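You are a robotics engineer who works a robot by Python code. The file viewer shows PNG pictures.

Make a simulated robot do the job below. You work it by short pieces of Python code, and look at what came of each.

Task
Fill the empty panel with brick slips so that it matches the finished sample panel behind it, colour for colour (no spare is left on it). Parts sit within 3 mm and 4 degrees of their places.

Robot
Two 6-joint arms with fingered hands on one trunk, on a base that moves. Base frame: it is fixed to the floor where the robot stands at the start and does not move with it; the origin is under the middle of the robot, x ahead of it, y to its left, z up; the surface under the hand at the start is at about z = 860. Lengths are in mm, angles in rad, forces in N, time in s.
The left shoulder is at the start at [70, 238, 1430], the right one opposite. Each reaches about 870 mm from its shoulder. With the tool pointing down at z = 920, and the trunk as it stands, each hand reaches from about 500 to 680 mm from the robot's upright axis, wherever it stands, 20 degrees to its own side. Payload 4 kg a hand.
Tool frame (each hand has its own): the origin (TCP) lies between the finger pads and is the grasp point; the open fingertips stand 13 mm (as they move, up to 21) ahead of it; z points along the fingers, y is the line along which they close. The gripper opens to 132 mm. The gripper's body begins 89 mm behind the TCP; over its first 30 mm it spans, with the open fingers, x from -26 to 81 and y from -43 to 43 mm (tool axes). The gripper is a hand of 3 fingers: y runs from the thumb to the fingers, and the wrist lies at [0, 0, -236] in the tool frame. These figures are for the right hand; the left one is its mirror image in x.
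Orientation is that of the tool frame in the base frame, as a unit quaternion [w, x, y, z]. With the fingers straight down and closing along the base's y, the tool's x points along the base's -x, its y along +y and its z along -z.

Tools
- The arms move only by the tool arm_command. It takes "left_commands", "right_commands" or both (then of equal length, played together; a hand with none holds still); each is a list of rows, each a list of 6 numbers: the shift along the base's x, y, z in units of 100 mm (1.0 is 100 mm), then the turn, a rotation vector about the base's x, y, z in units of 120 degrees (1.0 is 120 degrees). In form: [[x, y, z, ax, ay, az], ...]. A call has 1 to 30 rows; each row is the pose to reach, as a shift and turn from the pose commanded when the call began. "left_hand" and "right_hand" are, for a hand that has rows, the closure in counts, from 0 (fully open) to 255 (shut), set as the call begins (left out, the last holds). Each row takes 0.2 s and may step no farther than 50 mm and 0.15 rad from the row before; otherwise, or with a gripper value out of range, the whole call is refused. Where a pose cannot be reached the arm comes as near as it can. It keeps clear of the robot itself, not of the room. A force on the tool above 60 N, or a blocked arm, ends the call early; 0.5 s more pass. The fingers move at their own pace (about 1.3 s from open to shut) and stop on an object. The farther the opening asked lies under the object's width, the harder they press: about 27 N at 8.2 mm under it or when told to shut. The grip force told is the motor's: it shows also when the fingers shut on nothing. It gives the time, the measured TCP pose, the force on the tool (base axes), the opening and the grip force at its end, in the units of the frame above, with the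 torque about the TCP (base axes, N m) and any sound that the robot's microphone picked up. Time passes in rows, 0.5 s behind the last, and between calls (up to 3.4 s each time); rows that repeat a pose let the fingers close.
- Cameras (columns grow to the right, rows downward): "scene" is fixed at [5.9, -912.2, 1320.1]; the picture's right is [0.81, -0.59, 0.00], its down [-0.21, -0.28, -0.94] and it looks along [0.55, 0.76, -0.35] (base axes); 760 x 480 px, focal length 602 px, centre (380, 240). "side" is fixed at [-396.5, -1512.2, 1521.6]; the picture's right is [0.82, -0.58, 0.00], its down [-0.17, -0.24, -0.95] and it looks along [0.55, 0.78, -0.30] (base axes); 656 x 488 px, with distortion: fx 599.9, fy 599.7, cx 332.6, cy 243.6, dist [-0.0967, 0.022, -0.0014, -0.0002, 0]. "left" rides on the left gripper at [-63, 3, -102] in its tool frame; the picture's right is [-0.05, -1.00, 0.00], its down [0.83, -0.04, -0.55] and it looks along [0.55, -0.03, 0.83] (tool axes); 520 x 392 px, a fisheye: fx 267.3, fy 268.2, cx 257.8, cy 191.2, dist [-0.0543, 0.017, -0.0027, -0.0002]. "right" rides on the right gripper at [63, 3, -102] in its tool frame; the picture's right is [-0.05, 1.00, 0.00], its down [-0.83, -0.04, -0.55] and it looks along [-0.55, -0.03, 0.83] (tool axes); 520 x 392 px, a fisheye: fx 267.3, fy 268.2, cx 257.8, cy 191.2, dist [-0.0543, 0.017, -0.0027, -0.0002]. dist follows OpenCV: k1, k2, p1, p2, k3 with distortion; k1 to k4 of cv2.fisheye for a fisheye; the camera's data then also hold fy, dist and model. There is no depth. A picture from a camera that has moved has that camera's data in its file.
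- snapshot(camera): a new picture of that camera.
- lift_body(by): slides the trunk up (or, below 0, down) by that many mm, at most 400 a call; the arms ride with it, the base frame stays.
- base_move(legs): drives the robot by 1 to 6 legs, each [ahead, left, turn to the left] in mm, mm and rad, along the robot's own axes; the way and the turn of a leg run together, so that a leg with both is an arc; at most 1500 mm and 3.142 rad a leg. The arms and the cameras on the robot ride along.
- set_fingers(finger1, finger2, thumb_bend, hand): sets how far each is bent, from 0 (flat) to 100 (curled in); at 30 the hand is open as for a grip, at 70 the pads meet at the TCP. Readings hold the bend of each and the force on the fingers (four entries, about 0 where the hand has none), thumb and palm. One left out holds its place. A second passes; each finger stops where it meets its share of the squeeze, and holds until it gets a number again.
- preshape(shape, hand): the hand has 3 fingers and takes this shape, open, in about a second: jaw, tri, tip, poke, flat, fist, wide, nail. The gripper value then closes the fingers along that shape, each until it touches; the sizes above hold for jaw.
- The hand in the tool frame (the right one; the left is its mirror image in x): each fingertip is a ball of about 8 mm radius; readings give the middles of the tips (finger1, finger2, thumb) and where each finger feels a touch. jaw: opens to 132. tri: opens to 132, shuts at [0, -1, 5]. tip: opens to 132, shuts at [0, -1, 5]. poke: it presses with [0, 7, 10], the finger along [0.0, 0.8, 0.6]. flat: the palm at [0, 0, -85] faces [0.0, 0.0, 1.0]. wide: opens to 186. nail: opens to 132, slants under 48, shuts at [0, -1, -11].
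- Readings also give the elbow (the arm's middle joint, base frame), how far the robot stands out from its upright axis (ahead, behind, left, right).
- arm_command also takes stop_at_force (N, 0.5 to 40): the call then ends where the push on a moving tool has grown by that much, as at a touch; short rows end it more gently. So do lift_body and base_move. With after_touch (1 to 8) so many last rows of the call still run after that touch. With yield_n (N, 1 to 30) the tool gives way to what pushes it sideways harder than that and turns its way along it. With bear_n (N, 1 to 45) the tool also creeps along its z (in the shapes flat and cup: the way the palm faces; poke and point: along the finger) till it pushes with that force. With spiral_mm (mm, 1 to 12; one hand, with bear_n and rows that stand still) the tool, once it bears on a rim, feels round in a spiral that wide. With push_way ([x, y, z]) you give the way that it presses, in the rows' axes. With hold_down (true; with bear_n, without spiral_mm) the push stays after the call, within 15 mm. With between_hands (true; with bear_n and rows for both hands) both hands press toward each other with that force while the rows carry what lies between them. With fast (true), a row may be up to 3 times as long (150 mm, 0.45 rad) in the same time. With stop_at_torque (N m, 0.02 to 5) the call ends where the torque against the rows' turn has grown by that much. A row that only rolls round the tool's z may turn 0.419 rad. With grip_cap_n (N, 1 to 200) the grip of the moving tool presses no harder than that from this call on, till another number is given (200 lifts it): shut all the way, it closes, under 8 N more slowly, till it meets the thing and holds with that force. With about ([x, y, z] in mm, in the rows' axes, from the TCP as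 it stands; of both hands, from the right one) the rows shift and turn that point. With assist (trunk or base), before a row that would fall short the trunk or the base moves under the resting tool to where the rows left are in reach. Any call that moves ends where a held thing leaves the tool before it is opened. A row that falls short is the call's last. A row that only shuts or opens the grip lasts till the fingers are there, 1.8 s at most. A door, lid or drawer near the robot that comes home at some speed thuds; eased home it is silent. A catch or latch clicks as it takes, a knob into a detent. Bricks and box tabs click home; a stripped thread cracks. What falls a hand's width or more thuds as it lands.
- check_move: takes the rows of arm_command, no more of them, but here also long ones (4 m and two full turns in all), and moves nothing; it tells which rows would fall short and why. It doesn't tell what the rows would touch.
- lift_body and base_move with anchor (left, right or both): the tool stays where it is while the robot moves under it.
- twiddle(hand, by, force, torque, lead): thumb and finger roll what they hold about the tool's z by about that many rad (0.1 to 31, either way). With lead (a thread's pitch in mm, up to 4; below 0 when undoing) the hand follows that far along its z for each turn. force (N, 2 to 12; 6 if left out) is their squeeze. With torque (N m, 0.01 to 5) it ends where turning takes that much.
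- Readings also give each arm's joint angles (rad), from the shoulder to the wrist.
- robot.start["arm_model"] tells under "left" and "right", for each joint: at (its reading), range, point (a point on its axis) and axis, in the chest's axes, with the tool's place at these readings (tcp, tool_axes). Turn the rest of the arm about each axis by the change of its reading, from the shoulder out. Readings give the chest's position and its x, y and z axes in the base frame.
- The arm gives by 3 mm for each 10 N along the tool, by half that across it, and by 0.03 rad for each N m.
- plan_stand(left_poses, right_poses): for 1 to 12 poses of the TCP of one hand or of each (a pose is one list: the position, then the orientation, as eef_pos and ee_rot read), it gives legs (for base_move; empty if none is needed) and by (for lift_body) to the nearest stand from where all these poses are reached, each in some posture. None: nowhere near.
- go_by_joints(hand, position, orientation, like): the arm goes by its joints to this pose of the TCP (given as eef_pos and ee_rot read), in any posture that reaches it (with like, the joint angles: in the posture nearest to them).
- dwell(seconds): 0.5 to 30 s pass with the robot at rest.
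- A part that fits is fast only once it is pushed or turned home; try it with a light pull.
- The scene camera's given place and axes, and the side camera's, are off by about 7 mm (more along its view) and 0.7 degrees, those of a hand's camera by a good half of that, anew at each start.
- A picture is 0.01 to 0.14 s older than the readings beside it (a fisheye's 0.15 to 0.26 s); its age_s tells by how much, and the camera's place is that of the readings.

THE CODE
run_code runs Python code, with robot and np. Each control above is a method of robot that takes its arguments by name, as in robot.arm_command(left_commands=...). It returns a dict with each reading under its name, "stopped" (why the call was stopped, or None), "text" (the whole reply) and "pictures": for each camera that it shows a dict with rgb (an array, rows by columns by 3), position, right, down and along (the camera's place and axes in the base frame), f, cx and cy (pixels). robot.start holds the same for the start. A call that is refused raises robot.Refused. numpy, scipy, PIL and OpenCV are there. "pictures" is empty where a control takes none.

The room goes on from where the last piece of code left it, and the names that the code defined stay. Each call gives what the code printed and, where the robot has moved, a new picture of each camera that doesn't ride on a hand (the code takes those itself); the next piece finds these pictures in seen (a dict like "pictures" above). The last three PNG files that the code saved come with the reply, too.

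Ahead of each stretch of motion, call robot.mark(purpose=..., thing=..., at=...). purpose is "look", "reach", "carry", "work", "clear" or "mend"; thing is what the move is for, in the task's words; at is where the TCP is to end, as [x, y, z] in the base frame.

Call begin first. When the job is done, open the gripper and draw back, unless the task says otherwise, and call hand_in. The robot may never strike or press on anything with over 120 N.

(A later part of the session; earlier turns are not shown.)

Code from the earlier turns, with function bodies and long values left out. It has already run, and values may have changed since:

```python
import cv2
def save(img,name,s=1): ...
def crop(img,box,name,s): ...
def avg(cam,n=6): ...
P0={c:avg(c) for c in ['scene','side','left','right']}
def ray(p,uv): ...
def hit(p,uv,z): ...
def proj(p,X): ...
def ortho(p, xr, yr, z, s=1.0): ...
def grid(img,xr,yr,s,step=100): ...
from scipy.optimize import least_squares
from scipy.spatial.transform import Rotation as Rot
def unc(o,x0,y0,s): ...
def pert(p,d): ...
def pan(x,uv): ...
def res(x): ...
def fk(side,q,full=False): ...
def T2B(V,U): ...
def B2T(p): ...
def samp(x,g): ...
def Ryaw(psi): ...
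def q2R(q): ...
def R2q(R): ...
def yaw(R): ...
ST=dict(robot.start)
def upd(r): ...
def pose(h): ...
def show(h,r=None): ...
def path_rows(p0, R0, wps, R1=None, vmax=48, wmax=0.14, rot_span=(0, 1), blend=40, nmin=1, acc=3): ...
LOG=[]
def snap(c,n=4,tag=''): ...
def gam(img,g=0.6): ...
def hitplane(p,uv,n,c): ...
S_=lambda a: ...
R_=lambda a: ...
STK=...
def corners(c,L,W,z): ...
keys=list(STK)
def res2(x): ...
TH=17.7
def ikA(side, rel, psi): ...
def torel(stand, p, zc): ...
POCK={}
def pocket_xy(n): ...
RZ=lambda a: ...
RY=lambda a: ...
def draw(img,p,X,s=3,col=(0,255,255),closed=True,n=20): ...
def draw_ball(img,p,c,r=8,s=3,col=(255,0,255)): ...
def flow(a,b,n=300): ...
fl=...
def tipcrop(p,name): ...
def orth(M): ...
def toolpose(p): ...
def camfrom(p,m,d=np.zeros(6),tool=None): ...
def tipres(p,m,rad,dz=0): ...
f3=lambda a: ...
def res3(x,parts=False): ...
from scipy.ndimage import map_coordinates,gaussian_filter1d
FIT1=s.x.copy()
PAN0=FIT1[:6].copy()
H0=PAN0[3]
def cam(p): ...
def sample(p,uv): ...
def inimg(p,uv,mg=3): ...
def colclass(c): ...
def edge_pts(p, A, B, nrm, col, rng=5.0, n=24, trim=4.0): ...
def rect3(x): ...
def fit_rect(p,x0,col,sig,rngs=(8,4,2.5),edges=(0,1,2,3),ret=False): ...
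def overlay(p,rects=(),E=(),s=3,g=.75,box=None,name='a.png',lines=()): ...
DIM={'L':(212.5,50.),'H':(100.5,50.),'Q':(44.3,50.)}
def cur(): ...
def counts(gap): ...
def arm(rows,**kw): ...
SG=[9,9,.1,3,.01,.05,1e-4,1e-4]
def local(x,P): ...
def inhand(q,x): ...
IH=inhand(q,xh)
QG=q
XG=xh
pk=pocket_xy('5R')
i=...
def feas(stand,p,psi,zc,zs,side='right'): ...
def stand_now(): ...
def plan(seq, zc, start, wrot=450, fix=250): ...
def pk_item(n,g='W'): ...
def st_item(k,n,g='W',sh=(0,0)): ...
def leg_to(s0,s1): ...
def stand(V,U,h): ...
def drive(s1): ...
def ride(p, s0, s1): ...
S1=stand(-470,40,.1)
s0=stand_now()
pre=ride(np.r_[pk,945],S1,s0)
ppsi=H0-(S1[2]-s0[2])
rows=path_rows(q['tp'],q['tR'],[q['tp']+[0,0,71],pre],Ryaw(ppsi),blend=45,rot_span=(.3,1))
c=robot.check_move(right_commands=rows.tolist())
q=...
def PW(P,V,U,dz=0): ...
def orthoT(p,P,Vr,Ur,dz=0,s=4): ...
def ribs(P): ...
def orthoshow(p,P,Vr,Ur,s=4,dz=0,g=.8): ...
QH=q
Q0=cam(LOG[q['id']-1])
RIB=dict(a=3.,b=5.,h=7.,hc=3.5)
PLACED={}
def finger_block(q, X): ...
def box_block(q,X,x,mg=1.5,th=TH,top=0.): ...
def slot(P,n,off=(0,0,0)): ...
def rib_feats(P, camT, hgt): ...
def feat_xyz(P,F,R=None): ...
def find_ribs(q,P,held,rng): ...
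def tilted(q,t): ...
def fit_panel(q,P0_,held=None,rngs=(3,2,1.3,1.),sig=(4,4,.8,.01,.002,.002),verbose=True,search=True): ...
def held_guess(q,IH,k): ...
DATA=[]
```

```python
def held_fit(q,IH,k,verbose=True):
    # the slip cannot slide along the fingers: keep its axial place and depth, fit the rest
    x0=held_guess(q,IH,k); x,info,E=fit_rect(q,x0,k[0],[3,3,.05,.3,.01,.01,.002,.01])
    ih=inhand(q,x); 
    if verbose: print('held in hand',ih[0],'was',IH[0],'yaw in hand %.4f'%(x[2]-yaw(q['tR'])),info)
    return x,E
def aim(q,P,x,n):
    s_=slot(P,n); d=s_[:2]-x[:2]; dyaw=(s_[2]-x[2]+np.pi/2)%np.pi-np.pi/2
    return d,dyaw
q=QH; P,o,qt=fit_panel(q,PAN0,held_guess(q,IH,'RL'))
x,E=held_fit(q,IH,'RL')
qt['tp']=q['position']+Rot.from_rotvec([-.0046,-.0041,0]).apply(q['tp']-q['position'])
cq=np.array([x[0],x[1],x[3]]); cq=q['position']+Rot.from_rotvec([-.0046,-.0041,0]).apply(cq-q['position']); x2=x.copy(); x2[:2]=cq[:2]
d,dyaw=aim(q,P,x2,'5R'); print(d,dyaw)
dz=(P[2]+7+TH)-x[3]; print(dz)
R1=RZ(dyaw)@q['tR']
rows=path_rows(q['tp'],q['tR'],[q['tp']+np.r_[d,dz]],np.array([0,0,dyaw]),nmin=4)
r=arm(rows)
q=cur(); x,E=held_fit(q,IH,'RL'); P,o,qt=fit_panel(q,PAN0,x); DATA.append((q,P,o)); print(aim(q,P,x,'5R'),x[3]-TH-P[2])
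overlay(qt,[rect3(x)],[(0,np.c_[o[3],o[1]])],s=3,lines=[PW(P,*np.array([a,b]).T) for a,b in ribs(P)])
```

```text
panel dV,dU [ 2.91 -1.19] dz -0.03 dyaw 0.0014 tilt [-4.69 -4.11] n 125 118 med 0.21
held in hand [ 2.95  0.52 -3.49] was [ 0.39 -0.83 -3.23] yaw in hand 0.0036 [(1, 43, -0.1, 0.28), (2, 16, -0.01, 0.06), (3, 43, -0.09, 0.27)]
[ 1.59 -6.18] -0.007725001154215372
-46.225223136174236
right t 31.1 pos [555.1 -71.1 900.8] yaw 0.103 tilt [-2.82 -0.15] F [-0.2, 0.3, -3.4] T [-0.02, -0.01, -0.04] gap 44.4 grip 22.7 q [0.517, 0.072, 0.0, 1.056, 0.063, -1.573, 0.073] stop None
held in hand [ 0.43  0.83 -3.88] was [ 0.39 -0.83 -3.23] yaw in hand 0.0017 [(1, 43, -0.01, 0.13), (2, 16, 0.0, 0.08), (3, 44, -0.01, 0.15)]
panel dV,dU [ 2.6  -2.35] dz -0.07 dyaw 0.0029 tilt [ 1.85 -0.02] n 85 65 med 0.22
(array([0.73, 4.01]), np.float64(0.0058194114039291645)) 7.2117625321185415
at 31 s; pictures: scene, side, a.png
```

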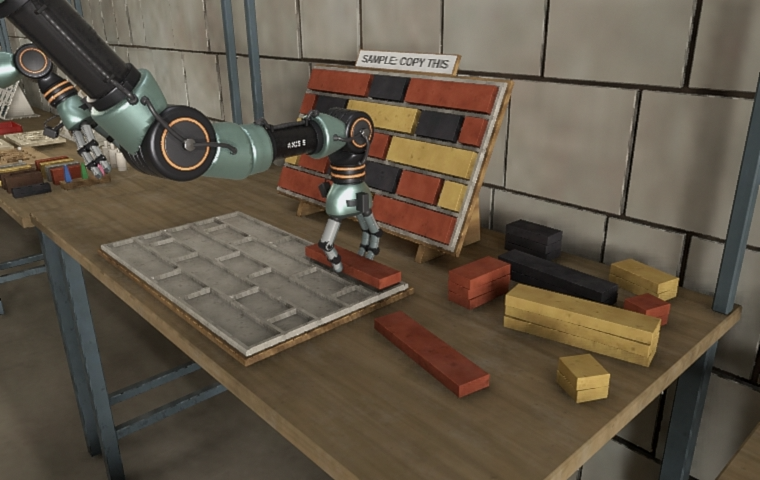

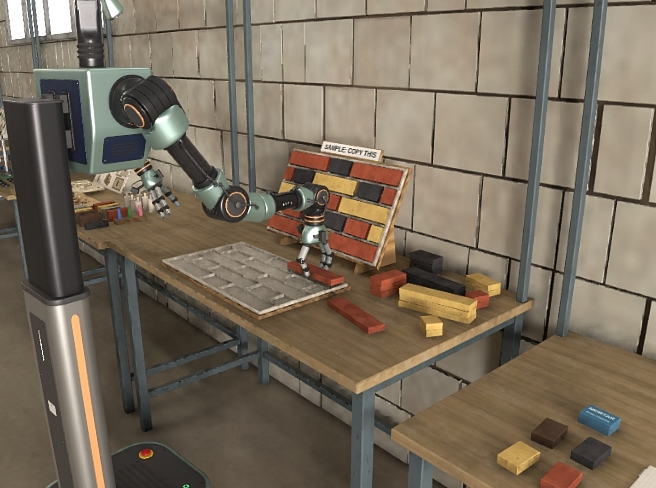

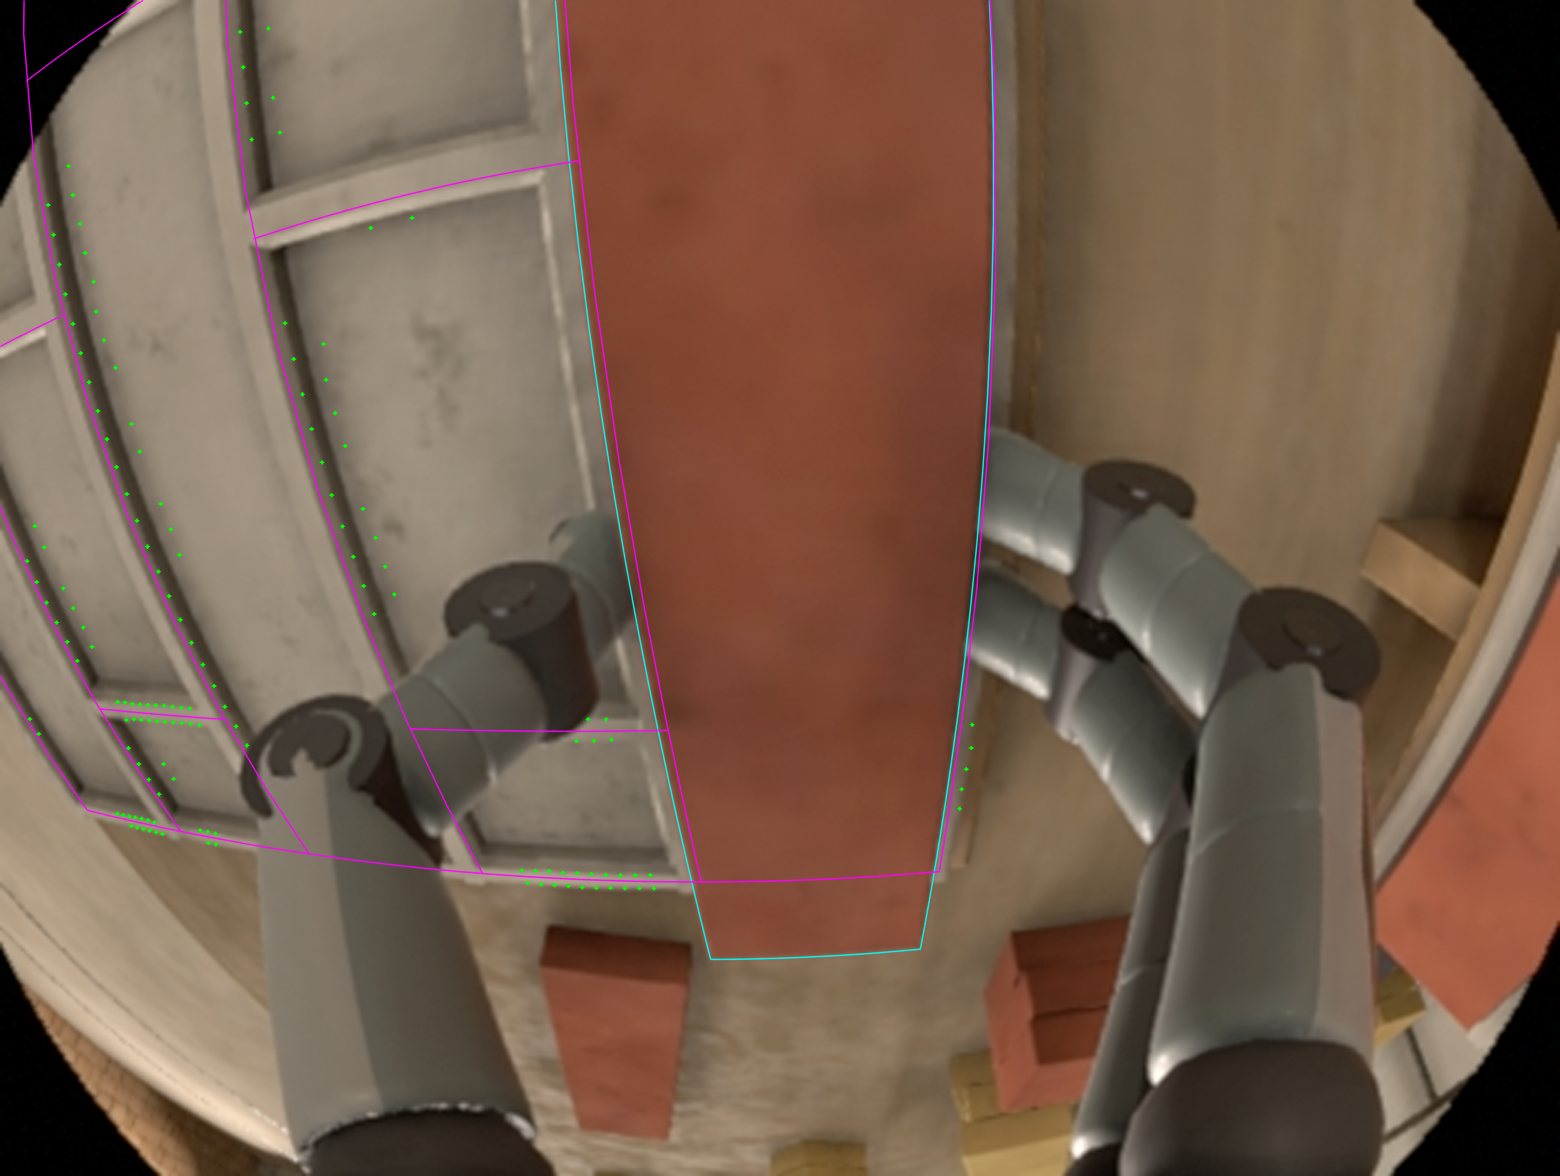

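```python
import matplotlib; matplotlib.use('Agg'); import matplotlib.pyplot as plt
qn=cur(); print('same picture?',np.abs(qn['rgb'].astype(int)-q['rgb']).mean(),qn['tp'],q['tp'])
pts,fl=flow(q,qn); print(np.percentile(fl,[10,50,90],axis=0))
QL=qn
fig,ax=plt.subplots(4,4,figsize=(16,12)); ax=ax.ravel(); i=0
ts=np.arange(-16,22,.25)
for qq,P in [(tilted(QH,[-.0047,-.0041]),DATA[0][1]),(QL,DATA[0][1])]:
    m,pp=P[4],P[5]; camT=RZ(-P[3])@(qq['position']-P[:3])
    for axis,c,rr in [(0,1.5*pp,(-185,-125)),(0,.5*pp,(-170,-125)),(0,-.5*pp,(-200,-130)),(0,-1.5*pp,(-215,-170)),(1,-m,(42,75)),(1,-.5*m,(-15,15)),(1,-2*m,(-75,-50)),(1,-2.5*m,(55,78))]:
        al=np.linspace(*rr,30); TT,AA=np.meshgrid(ts+c,al)
        X=PW(P,TT,AA) if axis==0 else PW(P,AA,TT)
        pr_=sample(qq,proj(qq,X.reshape(-1,3)).reshape(*TT.shape,2)).mean(2).mean(0)
        ax[i].plot(ts,pr_); ax[i].set_title('axis %d s=%.2f H=%.0f'%(axis,(camT[axis]-c)/camT[2],camT[2])); ax[i].grid(); i+=1
plt.tight_layout(); plt.savefig('a.png',dpi=90); plt.close()
```

```text
Traceback (most recent call last):
  File "code32", line 2, in <module>
    import matplotlib; matplotlib.use('Agg'); import matplotlib.pyplot as plt
    ^^^^^^^^^^^^^^^^^
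ModuleNotFoundError: No module named 'matplotlib'
at 31 s; pictures: none, as the robot has not moved
```

```python
qn=cur(); print('same picture?',np.abs(qn['rgb'].astype(int)-q['rgb']).mean(),qn['tp'],q['tp'])
pts,fl=flow(q,qn); print(np.percentile(fl,[10,50,90],axis=0))
QL=qn
def plot(xs,yss,title,yr=(30,210),W=390,H=280):
    im=np.full((H,W,3),255,np.uint8); fx=lambda x:(x-xs[0])/(xs[-1]-xs[0])*(W-10)+5; fy=lambda y:H-5-(y-yr[0])/(yr[1]-yr[0])*(H-10)
    for x in range(int(np.ceil(xs[0]/5))*5,int(xs[-1])+1,5): cv2.line(im,(int(fx(x)),0),(int(fx(x)),H),(200,200,200) if x else (255,120,120),1); cv2.putText(im,str(x),(int(fx(x)),H-4),0,.35,(0,0,0))
    for y in range(50,yr[1],50): cv2.line(im,(0,int(fy(y))),(W,int(fy(y))),(200,200,200),1); cv2.putText(im,str(y),(0,int(fy(y))),0,.35,(0,0,0))
    for ys,c in zip(yss,[(0,0,200),(0,160,0)]): cv2.polylines(im,[np.c_[fx(xs),fy(ys)].astype(np.int32)],False,c,1,cv2.LINE_AA)
    cv2.putText(im,title,(30,14),0,.45,(0,0,0)); return im
ims=[]; ts=np.arange(-16,22,.25); PROF=[]
for qq,P in [(tilted(QH,[-.0047,-.0041]),DATA[0][1]),(QL,DATA[0][1])]:
    m,pp=P[4],P[5]; camT=RZ(-P[3])@(qq['position']-P[:3])
    for axis,c,rr in [(0,1.5*pp,(-185,-125)),(0,.5*pp,(-170,-125)),(0,-.5*pp,(-200,-130)),(0,-1.5*pp,(-215,-170)),(1,-m,(42,75)),(1,-.5*m,(-15,15)),(1,-2*m,(-75,-50)),(1,-2.5*m,(55,78))]:
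        al=np.linspace(*rr,30); TT,AA=np.meshgrid(ts+c,al)
        X=PW(P,TT,AA) if axis==0 else PW(P,AA,TT)
        pr_=sample(qq,proj(qq,X.reshape(-1,3)).reshape(*TT.shape,2)).mean(2).mean(0); PROF.append((axis,(camT[axis]-c)/camT[2],pr_))
        ims.append(plot(ts,[pr_],'axis %d s=%.2f H=%.0f'%(axis,(camT[axis]-c)/camT[2],camT[2])))
save(np.vstack([np.hstack(ims[i:i+4]) for i in range(0,16,4)]),'a.png')
```

```text
same picture? 0.9684000523286238 [555.68 -71.13 899.9 ] [555.68 -71.13 899.9 ]
[[-0.04 -0.06]
 [ 0.   -0.  ]
 [ 0.05  0.04]]
at 31 s; pictures: a.png
```

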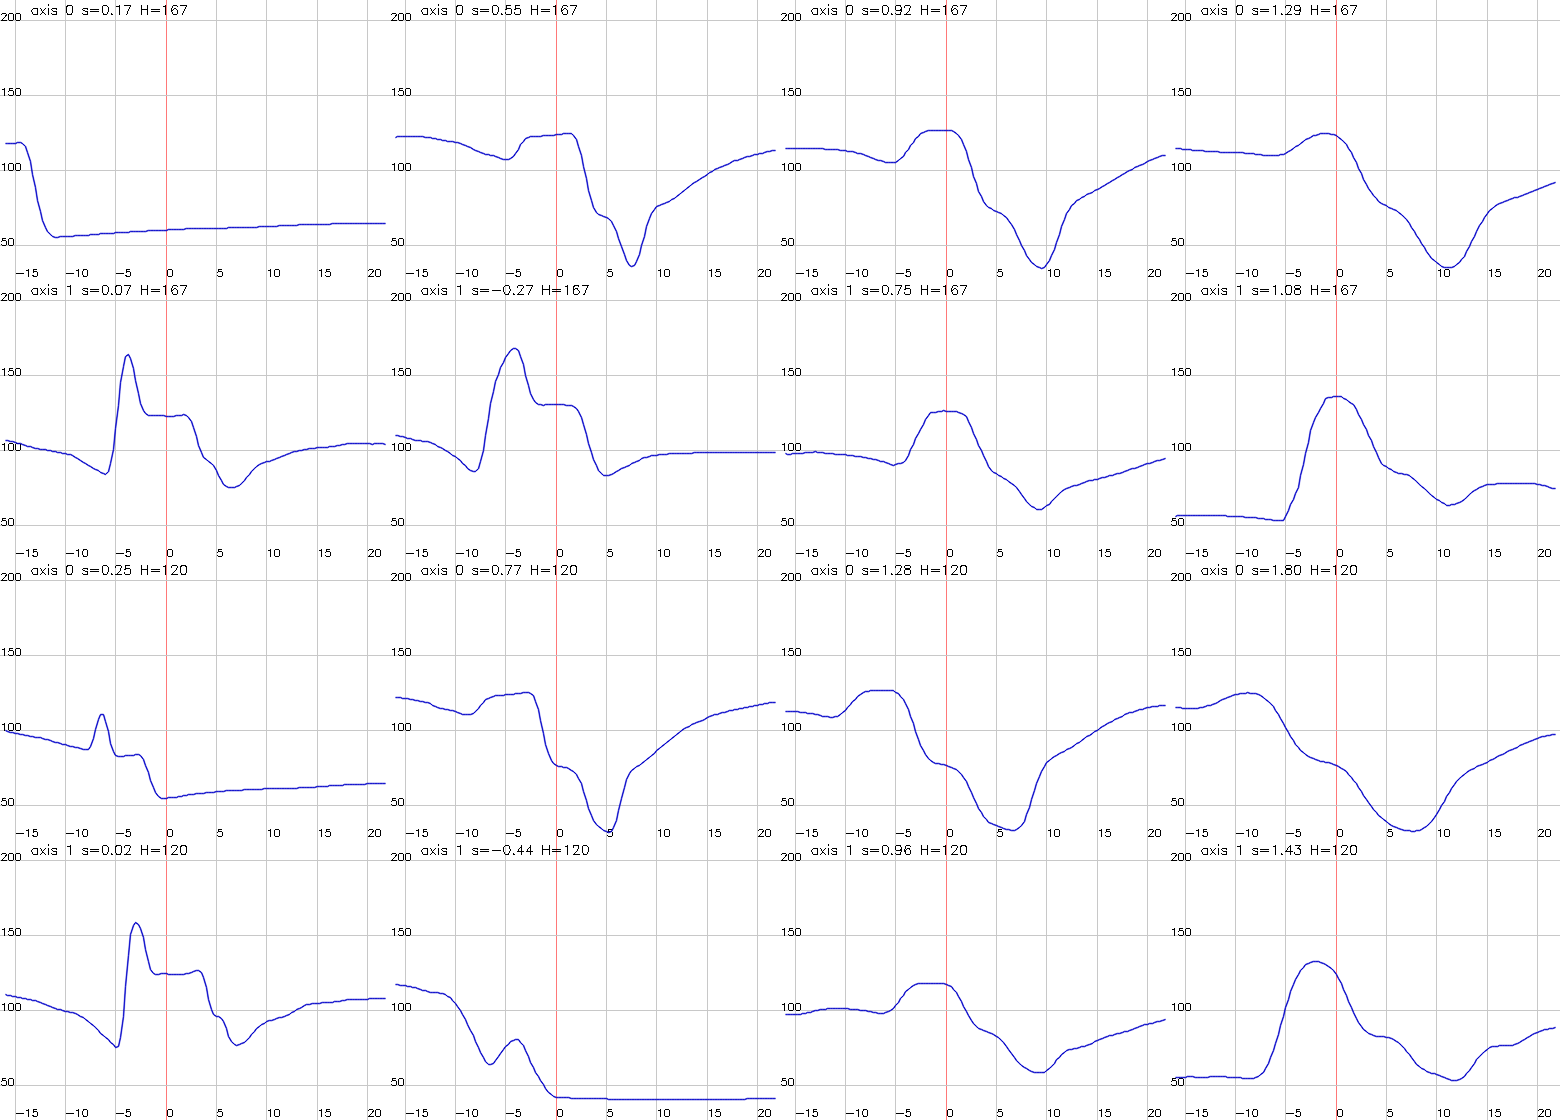

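```python
RIB=dict(a=3.,b=5.,h=8.,hc=3.)
DT=.25
def template(axis,s,ts,sig,outer=0):
    a,b,h,hc=RIB['a'],RIB['b'],RIB['h'],RIB['hc']
    cp,wp,cm,wm=(73,33,150,135) if axis==0 else (88,57,168,150)
    tt=np.arange(ts[0]-8,ts[-1]+8,DT/2)
    fl=tt-h*s; d=np.maximum(abs(fl)-b,0); v=118-46*np.exp(-d/5.5)
    if axis==0: v=np.where(fl<0,120-25*np.exp(-d/5.),v)
    if outer: v=np.where(fl*outer>0,62,v)
    for lo,hi,c in [(b+hc*s,b+h*s,wp),(-b+h*s,-b+hc*s,wm),(a,b+hc*s,cp),(-b+hc*s,-a,cm),(-a,a,124)]:
        v=np.where((tt>=lo)&(tt<hi),c,v)
    return np.interp(ts,tt,gaussian_filter1d(v.astype(float),sig/(DT/2)))
def rib_samples():
    F=[]
    for k in range(6):
        cr=np.array([-2.5,-.5,.5,2.5]+([-2,-1,1,2] if 0<k<5 else []))
        for u in np.arange(-2.375,2.4,.125):
            if abs(cr-u).min()>.12: F.append((k-2.5,u,0,(k==5)-(k==0)))
    for r_ in range(-2,3):
        for u in ([-2.5,-.5,.5,2.5] if r_%2==0 else [-2.5,-2,-1,1,2,2.5]):
            for v in r_+np.array([-.24,-.08,.08,.24]): F.append((v,u,1,int(u>2.4)-int(u<-2.4)))
    return np.array(F)
RS=rib_samples()
def rib_xyz(P,F): return PW(P,F[:,0]*P[5],F[:,1]*P[4])
def find_ribs(q,P,held,rng,thr=.9):
    X=rib_xyz(P,RS); u0=proj(q,X); ok=inimg(q,u0,6)&(np.linalg.norm(X-q['position'],axis=1)<340)
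    if 'tips' in q: ok&=~finger_block(q,X)
    F=RS[ok]; X=X[ok]; boxes=([held] if held is not None else [])+[slot(P,n,o) for n,o in PLACED.items()]
    AX=RZ(P[3]).T; N=AX[F[:,2].astype(int)]; T=AX[1-F[:,2].astype(int)]; D=q['position']-X; S=(D*N).sum(1)/D[:,2]
    lo=-8.5+np.minimum(0,8*S)+np.maximum(0,np.minimum(2,3*S)); hi=8.5+np.maximum(0,8*S)+np.minimum(0,np.maximum(-2,3*S)); ok=abs(S)<2.3
    for f in np.linspace(0,1,5):
        for e in(-3,3):
            Y=X+N*(lo+f*(hi-lo))[:,None]+T*e; ok&=inimg(q,proj(q,Y),2)
            if 'tips' in q: ok&=~finger_block(q,Y)
            for x in boxes: ok&=~box_block(q,Y,x,mg=1.,th=TH if x is held else TH-RIB['h'])
    out=[]
    for i in np.where(ok)[0]:
        uu=proj(q,[X[i],X[i]+N[i],X[i]+T[i]]); tg=uu[2]-uu[0]; tg/=np.linalg.norm(tg); nn=np.array([-tg[1],tg[0]]); sc=(uu[1]-uu[0])@nn; nn*=np.sign(sc); sc=abs(sc)
        tw=np.arange(lo[i],hi[i],DT); k=int(rng/DT); ta=lo[i]+DT*np.arange(-k,len(tw)+k)
        Y=X[i]+ta[None,:,None]*N[i]+np.linspace(-3,3,5)[:,None,None]*T[i]
        pr=sample(q,proj(q,Y.reshape(-1,3))).reshape(5,-1,3).mean((0,2))
        tm=template(int(F[i,2]),S[i],tw,.85/sc,F[i,3]); tm=tm-tm.mean(); tm/=np.linalg.norm(tm)
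        Wn=np.lib.stride_tricks.sliding_window_view(pr,len(tw)); Wn=Wn-Wn.mean(1,keepdims=True); c=Wn@tm/(np.linalg.norm(Wn,axis=1)+1e-6)
        j=int(c.argmax())
        if c[j]<thr or j in(0,len(c)-1): continue
        dd=(c[j-1]-c[j+1])/(2*(c[j-1]-2*c[j]+c[j+1])); t=(j+dd-k)*DT
        out.append(np.r_[F[i],proj(q,X[i]+t*N[i])[0],nn,c[j],t,S[i]])
    return np.array(out).reshape(-1,11)
def rib_res(q,P,O): return ((proj(q,rib_xyz(P,O))-O[:,4:6])*O[:,6:8]).sum(1) if len(O) else np.zeros(0)
views=[(LOG[8],None),(LOG[4],None),(LOG[2],None),(LOG[Q0['id']],1),(LOG[QH['id']],1),(LOG[QL['id']],1)]
Pg=PAN0.copy(); Pg[2]+=1; Pg[0]+=1.5
OBS=[]
for p,hd in views:
    qq=cam(p); O=find_ribs(qq,Pg,held_guess(qq,IH,'RL') if hd else None,8); OBS.append(O); print(p['id'],p['cam'],len(O),(O[:,2]==0).sum(),np.median(O[:,8]).round(3))
O=OBS[-1]; print(O[:,[0,1,2,8,9,10]])
```

```text
8 left 49 24 0.982
numpy/_core/fromnumeric.py:3860: RuntimeWarning: Mean of empty slice.
  return _methods._mean(a, axis=axis, dtype=dtype,
numpy/_core/_methods.py:144: RuntimeWarning: invalid value encountered in scalar divide
  ret = ret.dtype.type(ret / rcount)
4 left 0 0 nan
2 left 39 32 0.986
20 right 19 6 0.966
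21 right 46 32 0.983
23 right 36 21 0.984
[[-1.5  -2.38  0.    0.95 -2.85  1.83]
 [-1.5  -2.25  0.    0.98 -3.76  1.83]
 [-1.5  -2.12  0.    1.   -4.04  1.83]
 [-1.5  -1.88  0.    0.99 -3.83  1.83]
 [-1.5  -1.75  0.    0.99 -4.05  1.83]
 [-1.5  -1.62  0.    0.99 -4.25  1.83]
 [-0.5  -1.88  0.    0.91 -2.41  1.31]
 [-0.5  -1.75  0.    0.96 -2.84  1.31]
 [-0.5  -1.62  0.    0.99 -3.19  1.31]
 [-0.5  -1.5   0.    0.99 -3.32  1.31]
 [-0.5  -1.38  0.    0.99 -3.35  1.31]
 [-0.5  -1.25  0.    0.99 -3.37  1.31]
 [-0.5  -1.12  0.    0.98 -3.3   1.31]
 [-0.5  -0.88  0.    0.96 -3.17  1.31]
 [ 0.5  -1.62  0.    0.99 -1.98  0.79]
 [ 0.5  -1.5   0.    0.99 -2.02  0.79]
 [ 0.5  -1.38  0.    0.99 -1.99  0.79]
 [ 0.5  -1.25  0.    0.99 -1.88  0.79]
 [ 0.5  -1.12  0.    0.99 -1.96  0.79]
 [ 0.5  -0.88  0.    0.99 -2.    0.79]
 [ 0.5  -0.75  0.    0.98 -2.02  0.79]
 [-2.08 -2.5   1.    0.94 -2.8   1.43]
 [-1.92 -2.5   1.    0.96 -2.91  1.43]
 [-1.76 -2.5   1.    0.96 -2.98  1.43]
 [-1.24 -2.5   1.    0.91 -2.77  1.43]
 [-1.24 -2.    1.    0.92 -0.18  0.96]
 [-1.08 -2.    1.    0.98 -1.47  0.96]
 [-0.92 -2.    1.    0.99 -1.23  0.96]
 [-0.76 -2.    1.    0.99 -1.19  0.96]
 [ 0.92 -2.5   1.    0.98 -1.61  1.43]
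 [ 1.08 -2.5   1.    0.98 -1.6   1.43]
 [ 1.24 -2.5   1.    0.98 -1.59  1.43]
 [ 0.76 -1.    1.    0.97  0.08  0.02]
 [ 0.92 -1.    1.    0.98  0.11  0.02]
 [ 1.08 -1.    1.    0.98  0.17  0.02]
 [ 1.24 -1.    1.    0.97  0.22  0.02]]
at 31 s; pictures: none, as the robot has not moved
```

```python
import warnings; warnings.filterwarnings('ignore')
ids=[2,3,4,8,9,Q0['id'],QH['id'],QL['id']]
RO={p['id']:O for (p,hd),O in zip(views,OBS) if len(O)}
def res4(x,parts=False):
    r=res3(x,True); r[0]=r[0]/3; r[1]=r[1]/2; r[2]=r[2]/2; r[3]=r[3]/3
    for i,O in RO.items():
        j=ids.index(i); c=camfrom(LOG[i],x[6:12] if LOG[i]['cam']=='left' else x[12:18],x[55+6*j:61+6*j])
        r.append(rib_res(c,x[:6],O)/.35)
    return r if parts else np.concatenate(r)
x0=np.r_[FIT1,np.zeros(18)]
s=least_squares(res4,x0,x_scale='jac',loss='soft_l1'); sd=np.sqrt(np.diag(np.linalg.inv(s.jac.T@s.jac)))
print('panel',s.x[:6],s.x[3],sd[:6],'dims',s.x[24:30],'rad',s.x[54]); print(s.x[6:24].reshape(3,6)*[1,1,1,57.3,57.3,57.3]); print('sd',sd[12:18]*[1,1,1,57.3,57.3,57.3])
print([round(float(np.median(np.abs(a))),2) for a in res4(s.x,True)]); print(s.x[55:].reshape(-1,6)*[1,1,1,57.3,57.3,57.3])
FIT2=s.x.copy()
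```

```text
panel [414.18  89.91 879.8    0.11 112.28  62.49] 0.10856762577482716 [0.62 0.62 0.86 0.   0.26 0.16] dims [862.65  17.56  48.51 209.66  99.14  43.7 ] rad 8.066535657556663
[[-0.13 -2.56  1.8   0.25  0.04 -0.61]
 [ 1.41 -2.47  2.92  0.28  0.24  0.08]
 [ 4.14  0.82 -1.62  0.22  0.78 -0.26]]
sd [0.42 0.34 0.72 0.08 0.1  0.1 ]
[0.22, 0.12, 0.41, 0.7, 0.64, 0.31, 0.43, 0.49, 0.52, 0.34, 0.5, 0.8, 0.9, 0.47, 0.75, 0.43, 0.33, 0.33, 0.13, 0.29, 0.32]
[[-0.02  0.07 -0.5   0.04 -0.05  0.01]
 [ 0.29  0.35  1.06  0.05 -0.01 -0.03]
 [ 1.6   0.34 -0.14  0.02 -0.03  0.05]
 [-0.82 -1.42  0.31 -0.04  0.02  0.03]
 [-0.05 -0.17 -1.09  0.03  0.02 -0.  ]
 [-1.64 -1.99  0.3  -0.    0.01  0.06]
 [-0.4   0.57  0.64 -0.05  0.02 -0.01]
 [ 1.09  0.5  -1.6   0.06 -0.   -0.04]]
at 31 s; pictures: none, as the robot has not moved
```

```python
PAN0=FIT2[:6].copy(); H0=PAN0[3]; MOUNT={'left':FIT2[6:12].copy(),'right':FIT2[12:18].copy()}; SC=pert(P0['scene'],FIT2[18:24])
for i,k in enumerate(keys): STK[k]['c']=FIT2[30+3*i:33+3*i].copy()
ZT=862.; TH=17.6
def slip_feats(q,P,held,rng):
    # top edges of the slips already laid
    out=[]; boxes={n:slot(P,n,o) for n,o in PLACED.items()}
    for n,x in boxes.items():
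        if np.linalg.norm(x[:2]-q['position'][:2])>330: continue
        C=rect3(x)
        for e in range(4):
            A,B=C[e],C[(e+1)%4]; nrm=(A+B)/2-C.mean(0); nrm/=np.linalg.norm(nrm)
            if (q['position']-A)@nrm>-4: continue      # only edges that stand against the background
            o=edge_pts(q,A,B,nrm,POCK[n]['k'][0],rng,n=int(np.linalg.norm(B-A)/9)+2,trim=6)
            if not len(o): continue
            X=A+o[:,:1]*(B-A); ok=(np.linalg.norm(X-q['position'],axis=1)<300)&(o[:,5]>4)
            if 'tips' in q: ok&=~finger_block(q,X)
            if held is not None: ok&=~box_block(q,X,held,mg=3)
            if ok.sum()>=2: out.append((n,e,o[ok]))
    return out
def slip_res(q,P,n,e,o,off):
    C=rect3(slot(P,n,off)); return ((proj(q,C[e]+o[:,:1]*(C[(e+1)%4]-C[e]))-o[:,1:3])*o[:,3:5]).sum(1)
def fit_panel(q,held=None,verbose=True,P0_=None,soff=(.6,.6,.004),learn=()):
    P0_=PAN0 if P0_ is None else P0_
    mk=lambda y:np.r_[P0_[:4]+y[:4],P0_[4:]]; y=np.zeros(6); sig=np.array([3,3,1.5,.006,.002,.002])
    for rng,thr in[(7,.93),(2.5,.94)]:
        qt=tilted(q,y[4:6]); O=find_ribs(qt,mk(y),held,rng,thr); SF=slip_feats(qt,mk(y),held,rng*1.3); ns=sorted({a[0] for a in SF})
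        so=np.array([[3,3,.03] if n in learn else soff for n in ns]).ravel()
        def rs(y,parts=False):
            qt=tilted(q,y[4:6]); P=mk(y); r=[rib_res(qt,P,O)/.4]
            r.append(np.concatenate([np.zeros(0)]+[slip_res(qt,P,n,e,o,np.array(PLACED[n])+y[6+3*ns.index(n):9+3*ns.index(n)])/.9 for n,e,o in SF]))
            return r if parts else np.concatenate(r)
        S=np.r_[sig,so]; y=np.r_[y[:6],np.zeros(3*len(ns))]
        def tot(y):
            r=rs(y); return np.r_[np.sign(r)*np.sqrt(2*np.log1p(r*r/2)) if rng<5 else np.sign(r)*np.sqrt(2*(np.sqrt(1+r*r)-1)),y/S]
        sol=least_squares(tot,y,x_scale=S); y=sol.x
    P=mk(y); r=rs(y,True); qt=tilted(q,y[4:6]); qt['tp']=q['position']+Rot.from_rotvec([y[4],y[5],0]).apply(q['tp']-q['position']); qt['tR']=Rot.from_rotvec([y[4],y[5],0]).as_matrix()@q['tR']
    sd=np.sqrt(np.diag(np.linalg.inv(sol.jac.T@sol.jac)))
    offs={n:np.array(PLACED[n])+y[6+3*i:9+3*i] for i,n in enumerate(ns)}
    if verbose: print('panel dV,dU',RZ(-P[3])[:2,:2]@(P[:2]-PAN0[:2]),'dz %.2f dyaw %.4f'%(P[2]-PAN0[2],P[3]-PAN0[3]),'tilt',y[4:6]*1000,'sd',sd[:3],'ribs',(O[:,2]==0).sum(),(O[:,2]==1).sum(),'slip pts',len(r[1]),'med',[round(float(np.median(abs(a))),2) for a in r if len(a)])
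    return P,qt,dict(O=O,SF=SF,offs=offs,sd=sd,ns=ns)
def panel_overlay(qt,P,info,held=None,name='a.png',s=2):
    overlay(qt,([rect3(held)] if held is not None else [])+[rect3(slot(P,n,info['offs'].get(n,o))) for n,o in PLACED.items()],[(0,info['O'][:,3:6])]+[(e,o) for n,e,o in info['SF']],s=s,name=name,lines=[PW(P,*np.array([a,b]).T) for a,b in ribs(P)])
def held_fit(q,IH,k,verbose=True):
    x0=held_guess(q,IH,k); x,info,E=fit_rect(q,x0,k[0],[2,2,.03,1.,.01,.01,.004,.003])
    ih=inhand(q,x); xa=x.copy()
    ax=q['tR'][:,0 if abs(IH[1][0,1])>.7 else 0]; xa[:2]+=ax[:2]*(IH[0][0]-ih[0][0])   # it cannot slide along the pads
    if verbose: print('held in hand',ih[0],'was',IH[0],'yaw in hand %.4f'%(x[2]-yaw(q['tR'])),'pitch,roll',x[6:]*1000,info)
    return xa,E
for i in[9,14,15,17,18,19]: print(i,LOG[i]['tag'],LOG[i]['tp'])
qg=cam(LOG[QG['id']]); xh,ih,Eh=fit_rect(qg,XG,'R',SG); IH=inhand(qg,xh); print(IH[0],xh)
for qq in[QH,QL]:
    q=cam(LOG[qq['id']]); P,qt,info=fit_panel(q,held_guess(q,IH,'RL')); x,E=held_fit(qt,IH,'RL'); print(aim(qt,P,x,'5R'),x[3]-TH-P[2])
panel_overlay(qt,P,info,x,s=3)
```

```text
9 hover RL [ 497.  -349.7  986.1]
14  [ 432.4 -327.3  913.9]
15  [ 430.5 -328.7  890. ]
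17  [ 431.  -327.7  890.5]
18  [ 422.6 -329.1  874.4]
19  [ 422.7 -328.7  873.4]
[ 0.07 -0.83 -3.19] [ 422.76 -328.68   -0.06  877.03  212.5    50.      0.      0.  ]
panel dV,dU [ 0.27 -0.81] dz -0.66 dyaw 0.0005 tilt [-0.9   0.14] sd [0.35 0.28 0.46] ribs 28 13 slip pts 0 med [0.19]
held in hand [ 2.89  0.49 -3.5 ] was [ 0.07 -0.83 -3.19] yaw in hand 0.0029 pitch,roll [-18.46  -1.5 ] [(1, 43, -0.09, 0.29), (2, 16, 0.01, 0.07), (3, 43, -0.04, 0.25)]
(array([ 1.63, -2.72]), np.float64(-0.006380032511734468)) 53.17003183024315
panel dV,dU [-1.39 -0.25] dz 1.54 dyaw 0.0009 tilt [ 1.38 -0.19] sd [0.43 0.21 0.37] ribs 19 12 slip pts 0 med [0.32]
held in hand [ 0.28  0.77 -3.87] was [ 0.07 -0.83 -3.19] yaw in hand 0.0009 pitch,roll [0.07 4.81] [(1, 44, 0.0, 0.13), (2, 16, -0.0, 0.2), (3, 44, -0.02, 0.18)]
(array([-1.02,  6.6 ]), np.float64(0.006159552459015893)) 4.748511891237058
at 31 s; pictures: a.png
```

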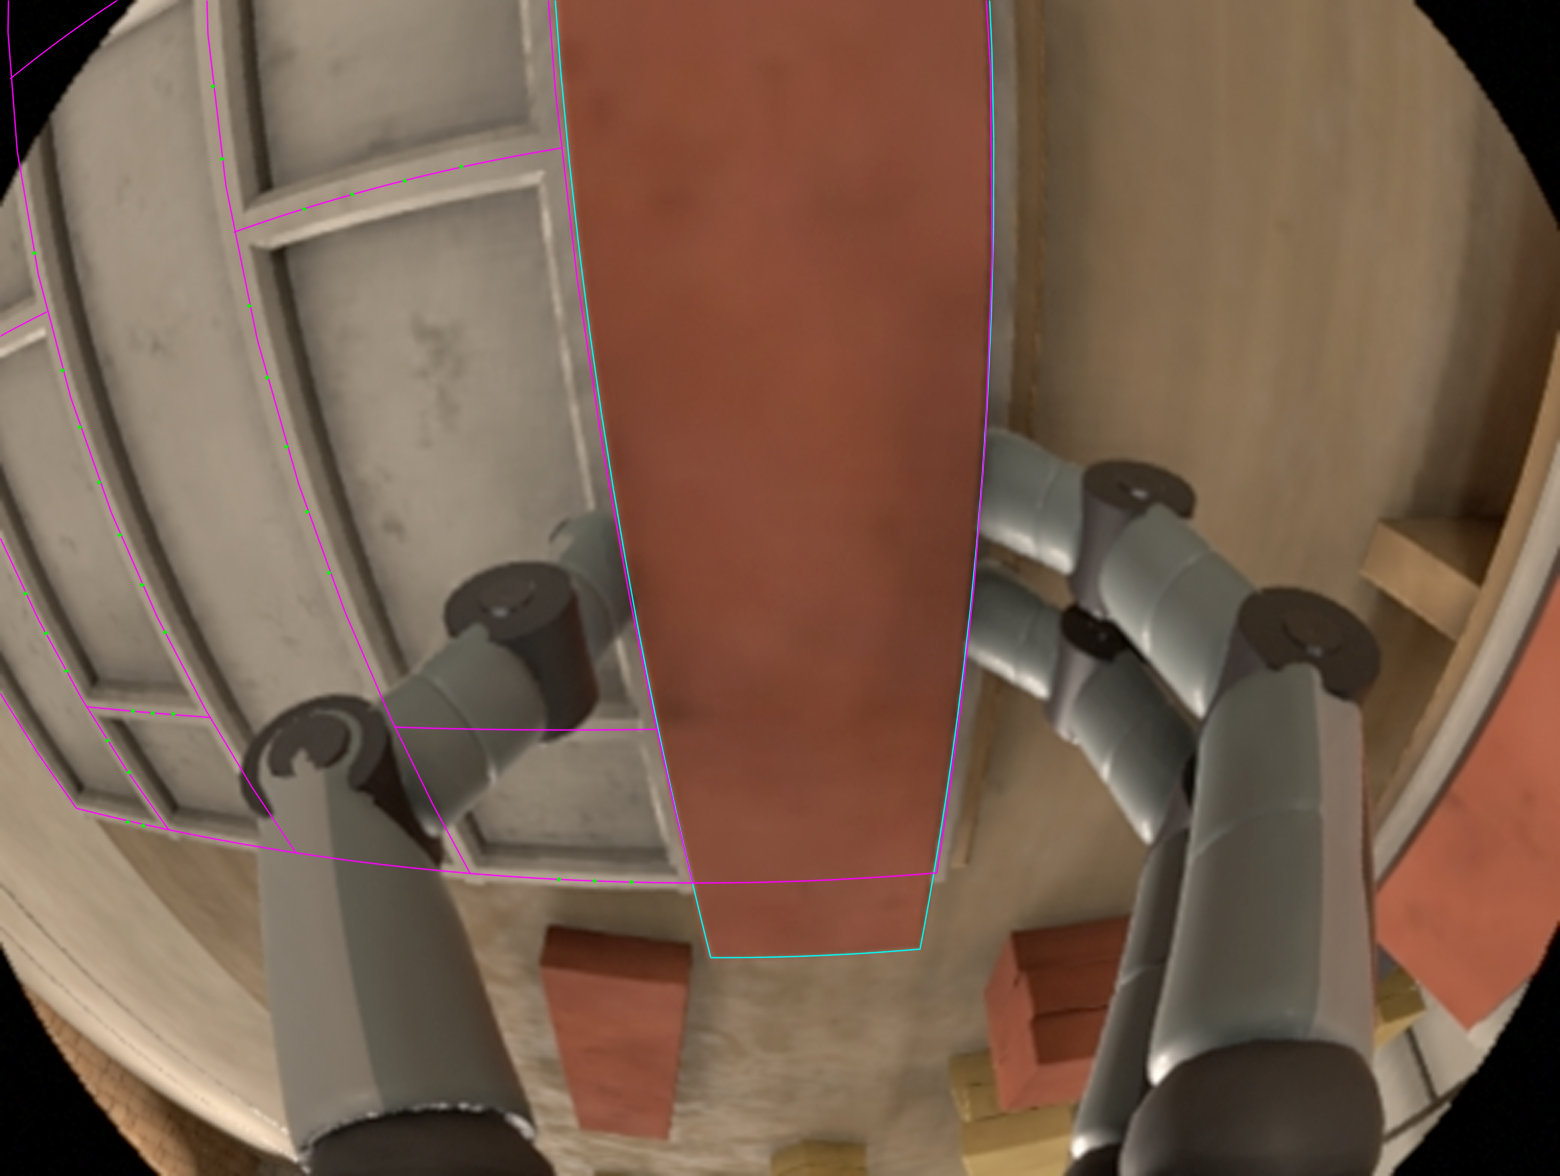

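```python
d,dyaw=aim(qt,P,x,'5R'); a=dyaw/np.radians(120)
rows=[[d[0]*.6/100,d[1]*.6/100,-.007,0,0,a*.6],[d[0]/100,d[1]/100,-.02,0,0,a],[d[0]/100,d[1]/100,-.04,0,0,a],[d[0]/100,d[1]/100,-.058,0,0,a]]
r=arm(rows,stop_at_force=5); print(ST['right_fingertips'],ST.get('right_touch'))
q=cur(); P,qt,info=fit_panel(q,held_guess(q,IH,'RL')); x,E=held_fit(qt,IH,'RL'); d,dyaw=aim(qt,P,x,'5R'); print(d,dyaw,x[3]-TH-P[2])
panel_overlay(qt,P,info,x,s=2)
if np.abs(d).max()<1.8:
    robot.mark(purpose='clear',thing='long red brick slip in the back right pocket',at=(q['tp']+[0,0,50]).round(0).tolist())
    r=arm([[0]*6],right_hand=counts(62))
    PLACED['5R']=(0,0,0)
    q=cur(); P,qt,info=fit_panel(q,None,learn=('5R',)); print(info['offs']); panel_overlay(qt,P,info,None,s=3,name='b.png')
    xs,ii,EE=fit_rect(qt,slot(P,'5R'),'R',[3,3,.03,3,.01,.01,.01,.01]); print(xs-slot(P,'5R'),xs[6:]*1000,ii)
```

```text
right t 32.4 pos [554.6 -63.2 894.4] yaw 0.113 tilt [2.5  5.81] F [-1.5, -0.2, -3.2] T [0.0, -0.04, 0.01] gap 44.4 grip 23.1 q [0.517, 0.059, 0.0, 1.038, 0.058, -1.552, 0.068] stop None
[[12.1, 31.4, 4.9], [-11.9, 30.7, 4.5], [0.8, -30.1, 3.8]] [[11.1, 26.4, 4.8], [-12.1, 25.4, 6.1], [0.8, -24.1, 4.2]]
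panel dV,dU [-0.69  0.78] dz 1.01 dyaw 0.0012 tilt [0.74 0.78] sd [0.44 0.21 0.38] ribs 17 11 slip pts 0 med [0.31]
held in hand [ 0.16  0.79 -3.84] was [ 0.07 -0.83 -3.19] yaw in hand 0.0012 pitch,roll [ 5.98 -0.38] [(1, 44, -0.01, 0.12), (2, 16, -0.01, 0.13), (3, 44, -0.0, 0.15)]
[ 0.08 -0.12] -0.002979028653609994 -0.383313939308664
right t 33.5 pos [555.  -63.2 894.6] yaw 0.113 tilt [2.5  5.81] F [0.2, 0.9, 0.3] T [0.03, -0.01, -0.01] gap 61.8 grip 0.0 q [0.52, 0.059, 0.0, 1.035, 0.058, -1.548, 0.068] stop None
panel dV,dU [-1.34  0.62] dz 1.90 dyaw 0.0011 tilt [-0.74  1.22] sd [0.42 0.2  0.27] ribs 16 13 slip pts 51 med [0.34, 0.52]
{'5R': array([-0.9,  1.9, -0. ])}
[-1.44  4.98 -0.    0.78 -0.    0.   -0.01 -0.  ] [-10.69  -0.01] [(1, 42, -0.12, 0.57), (2, 16, -0.03, 0.14), (3, 43, -0.01, 0.06)]
at 34 s; pictures: scene, side, a.png, b.png
```

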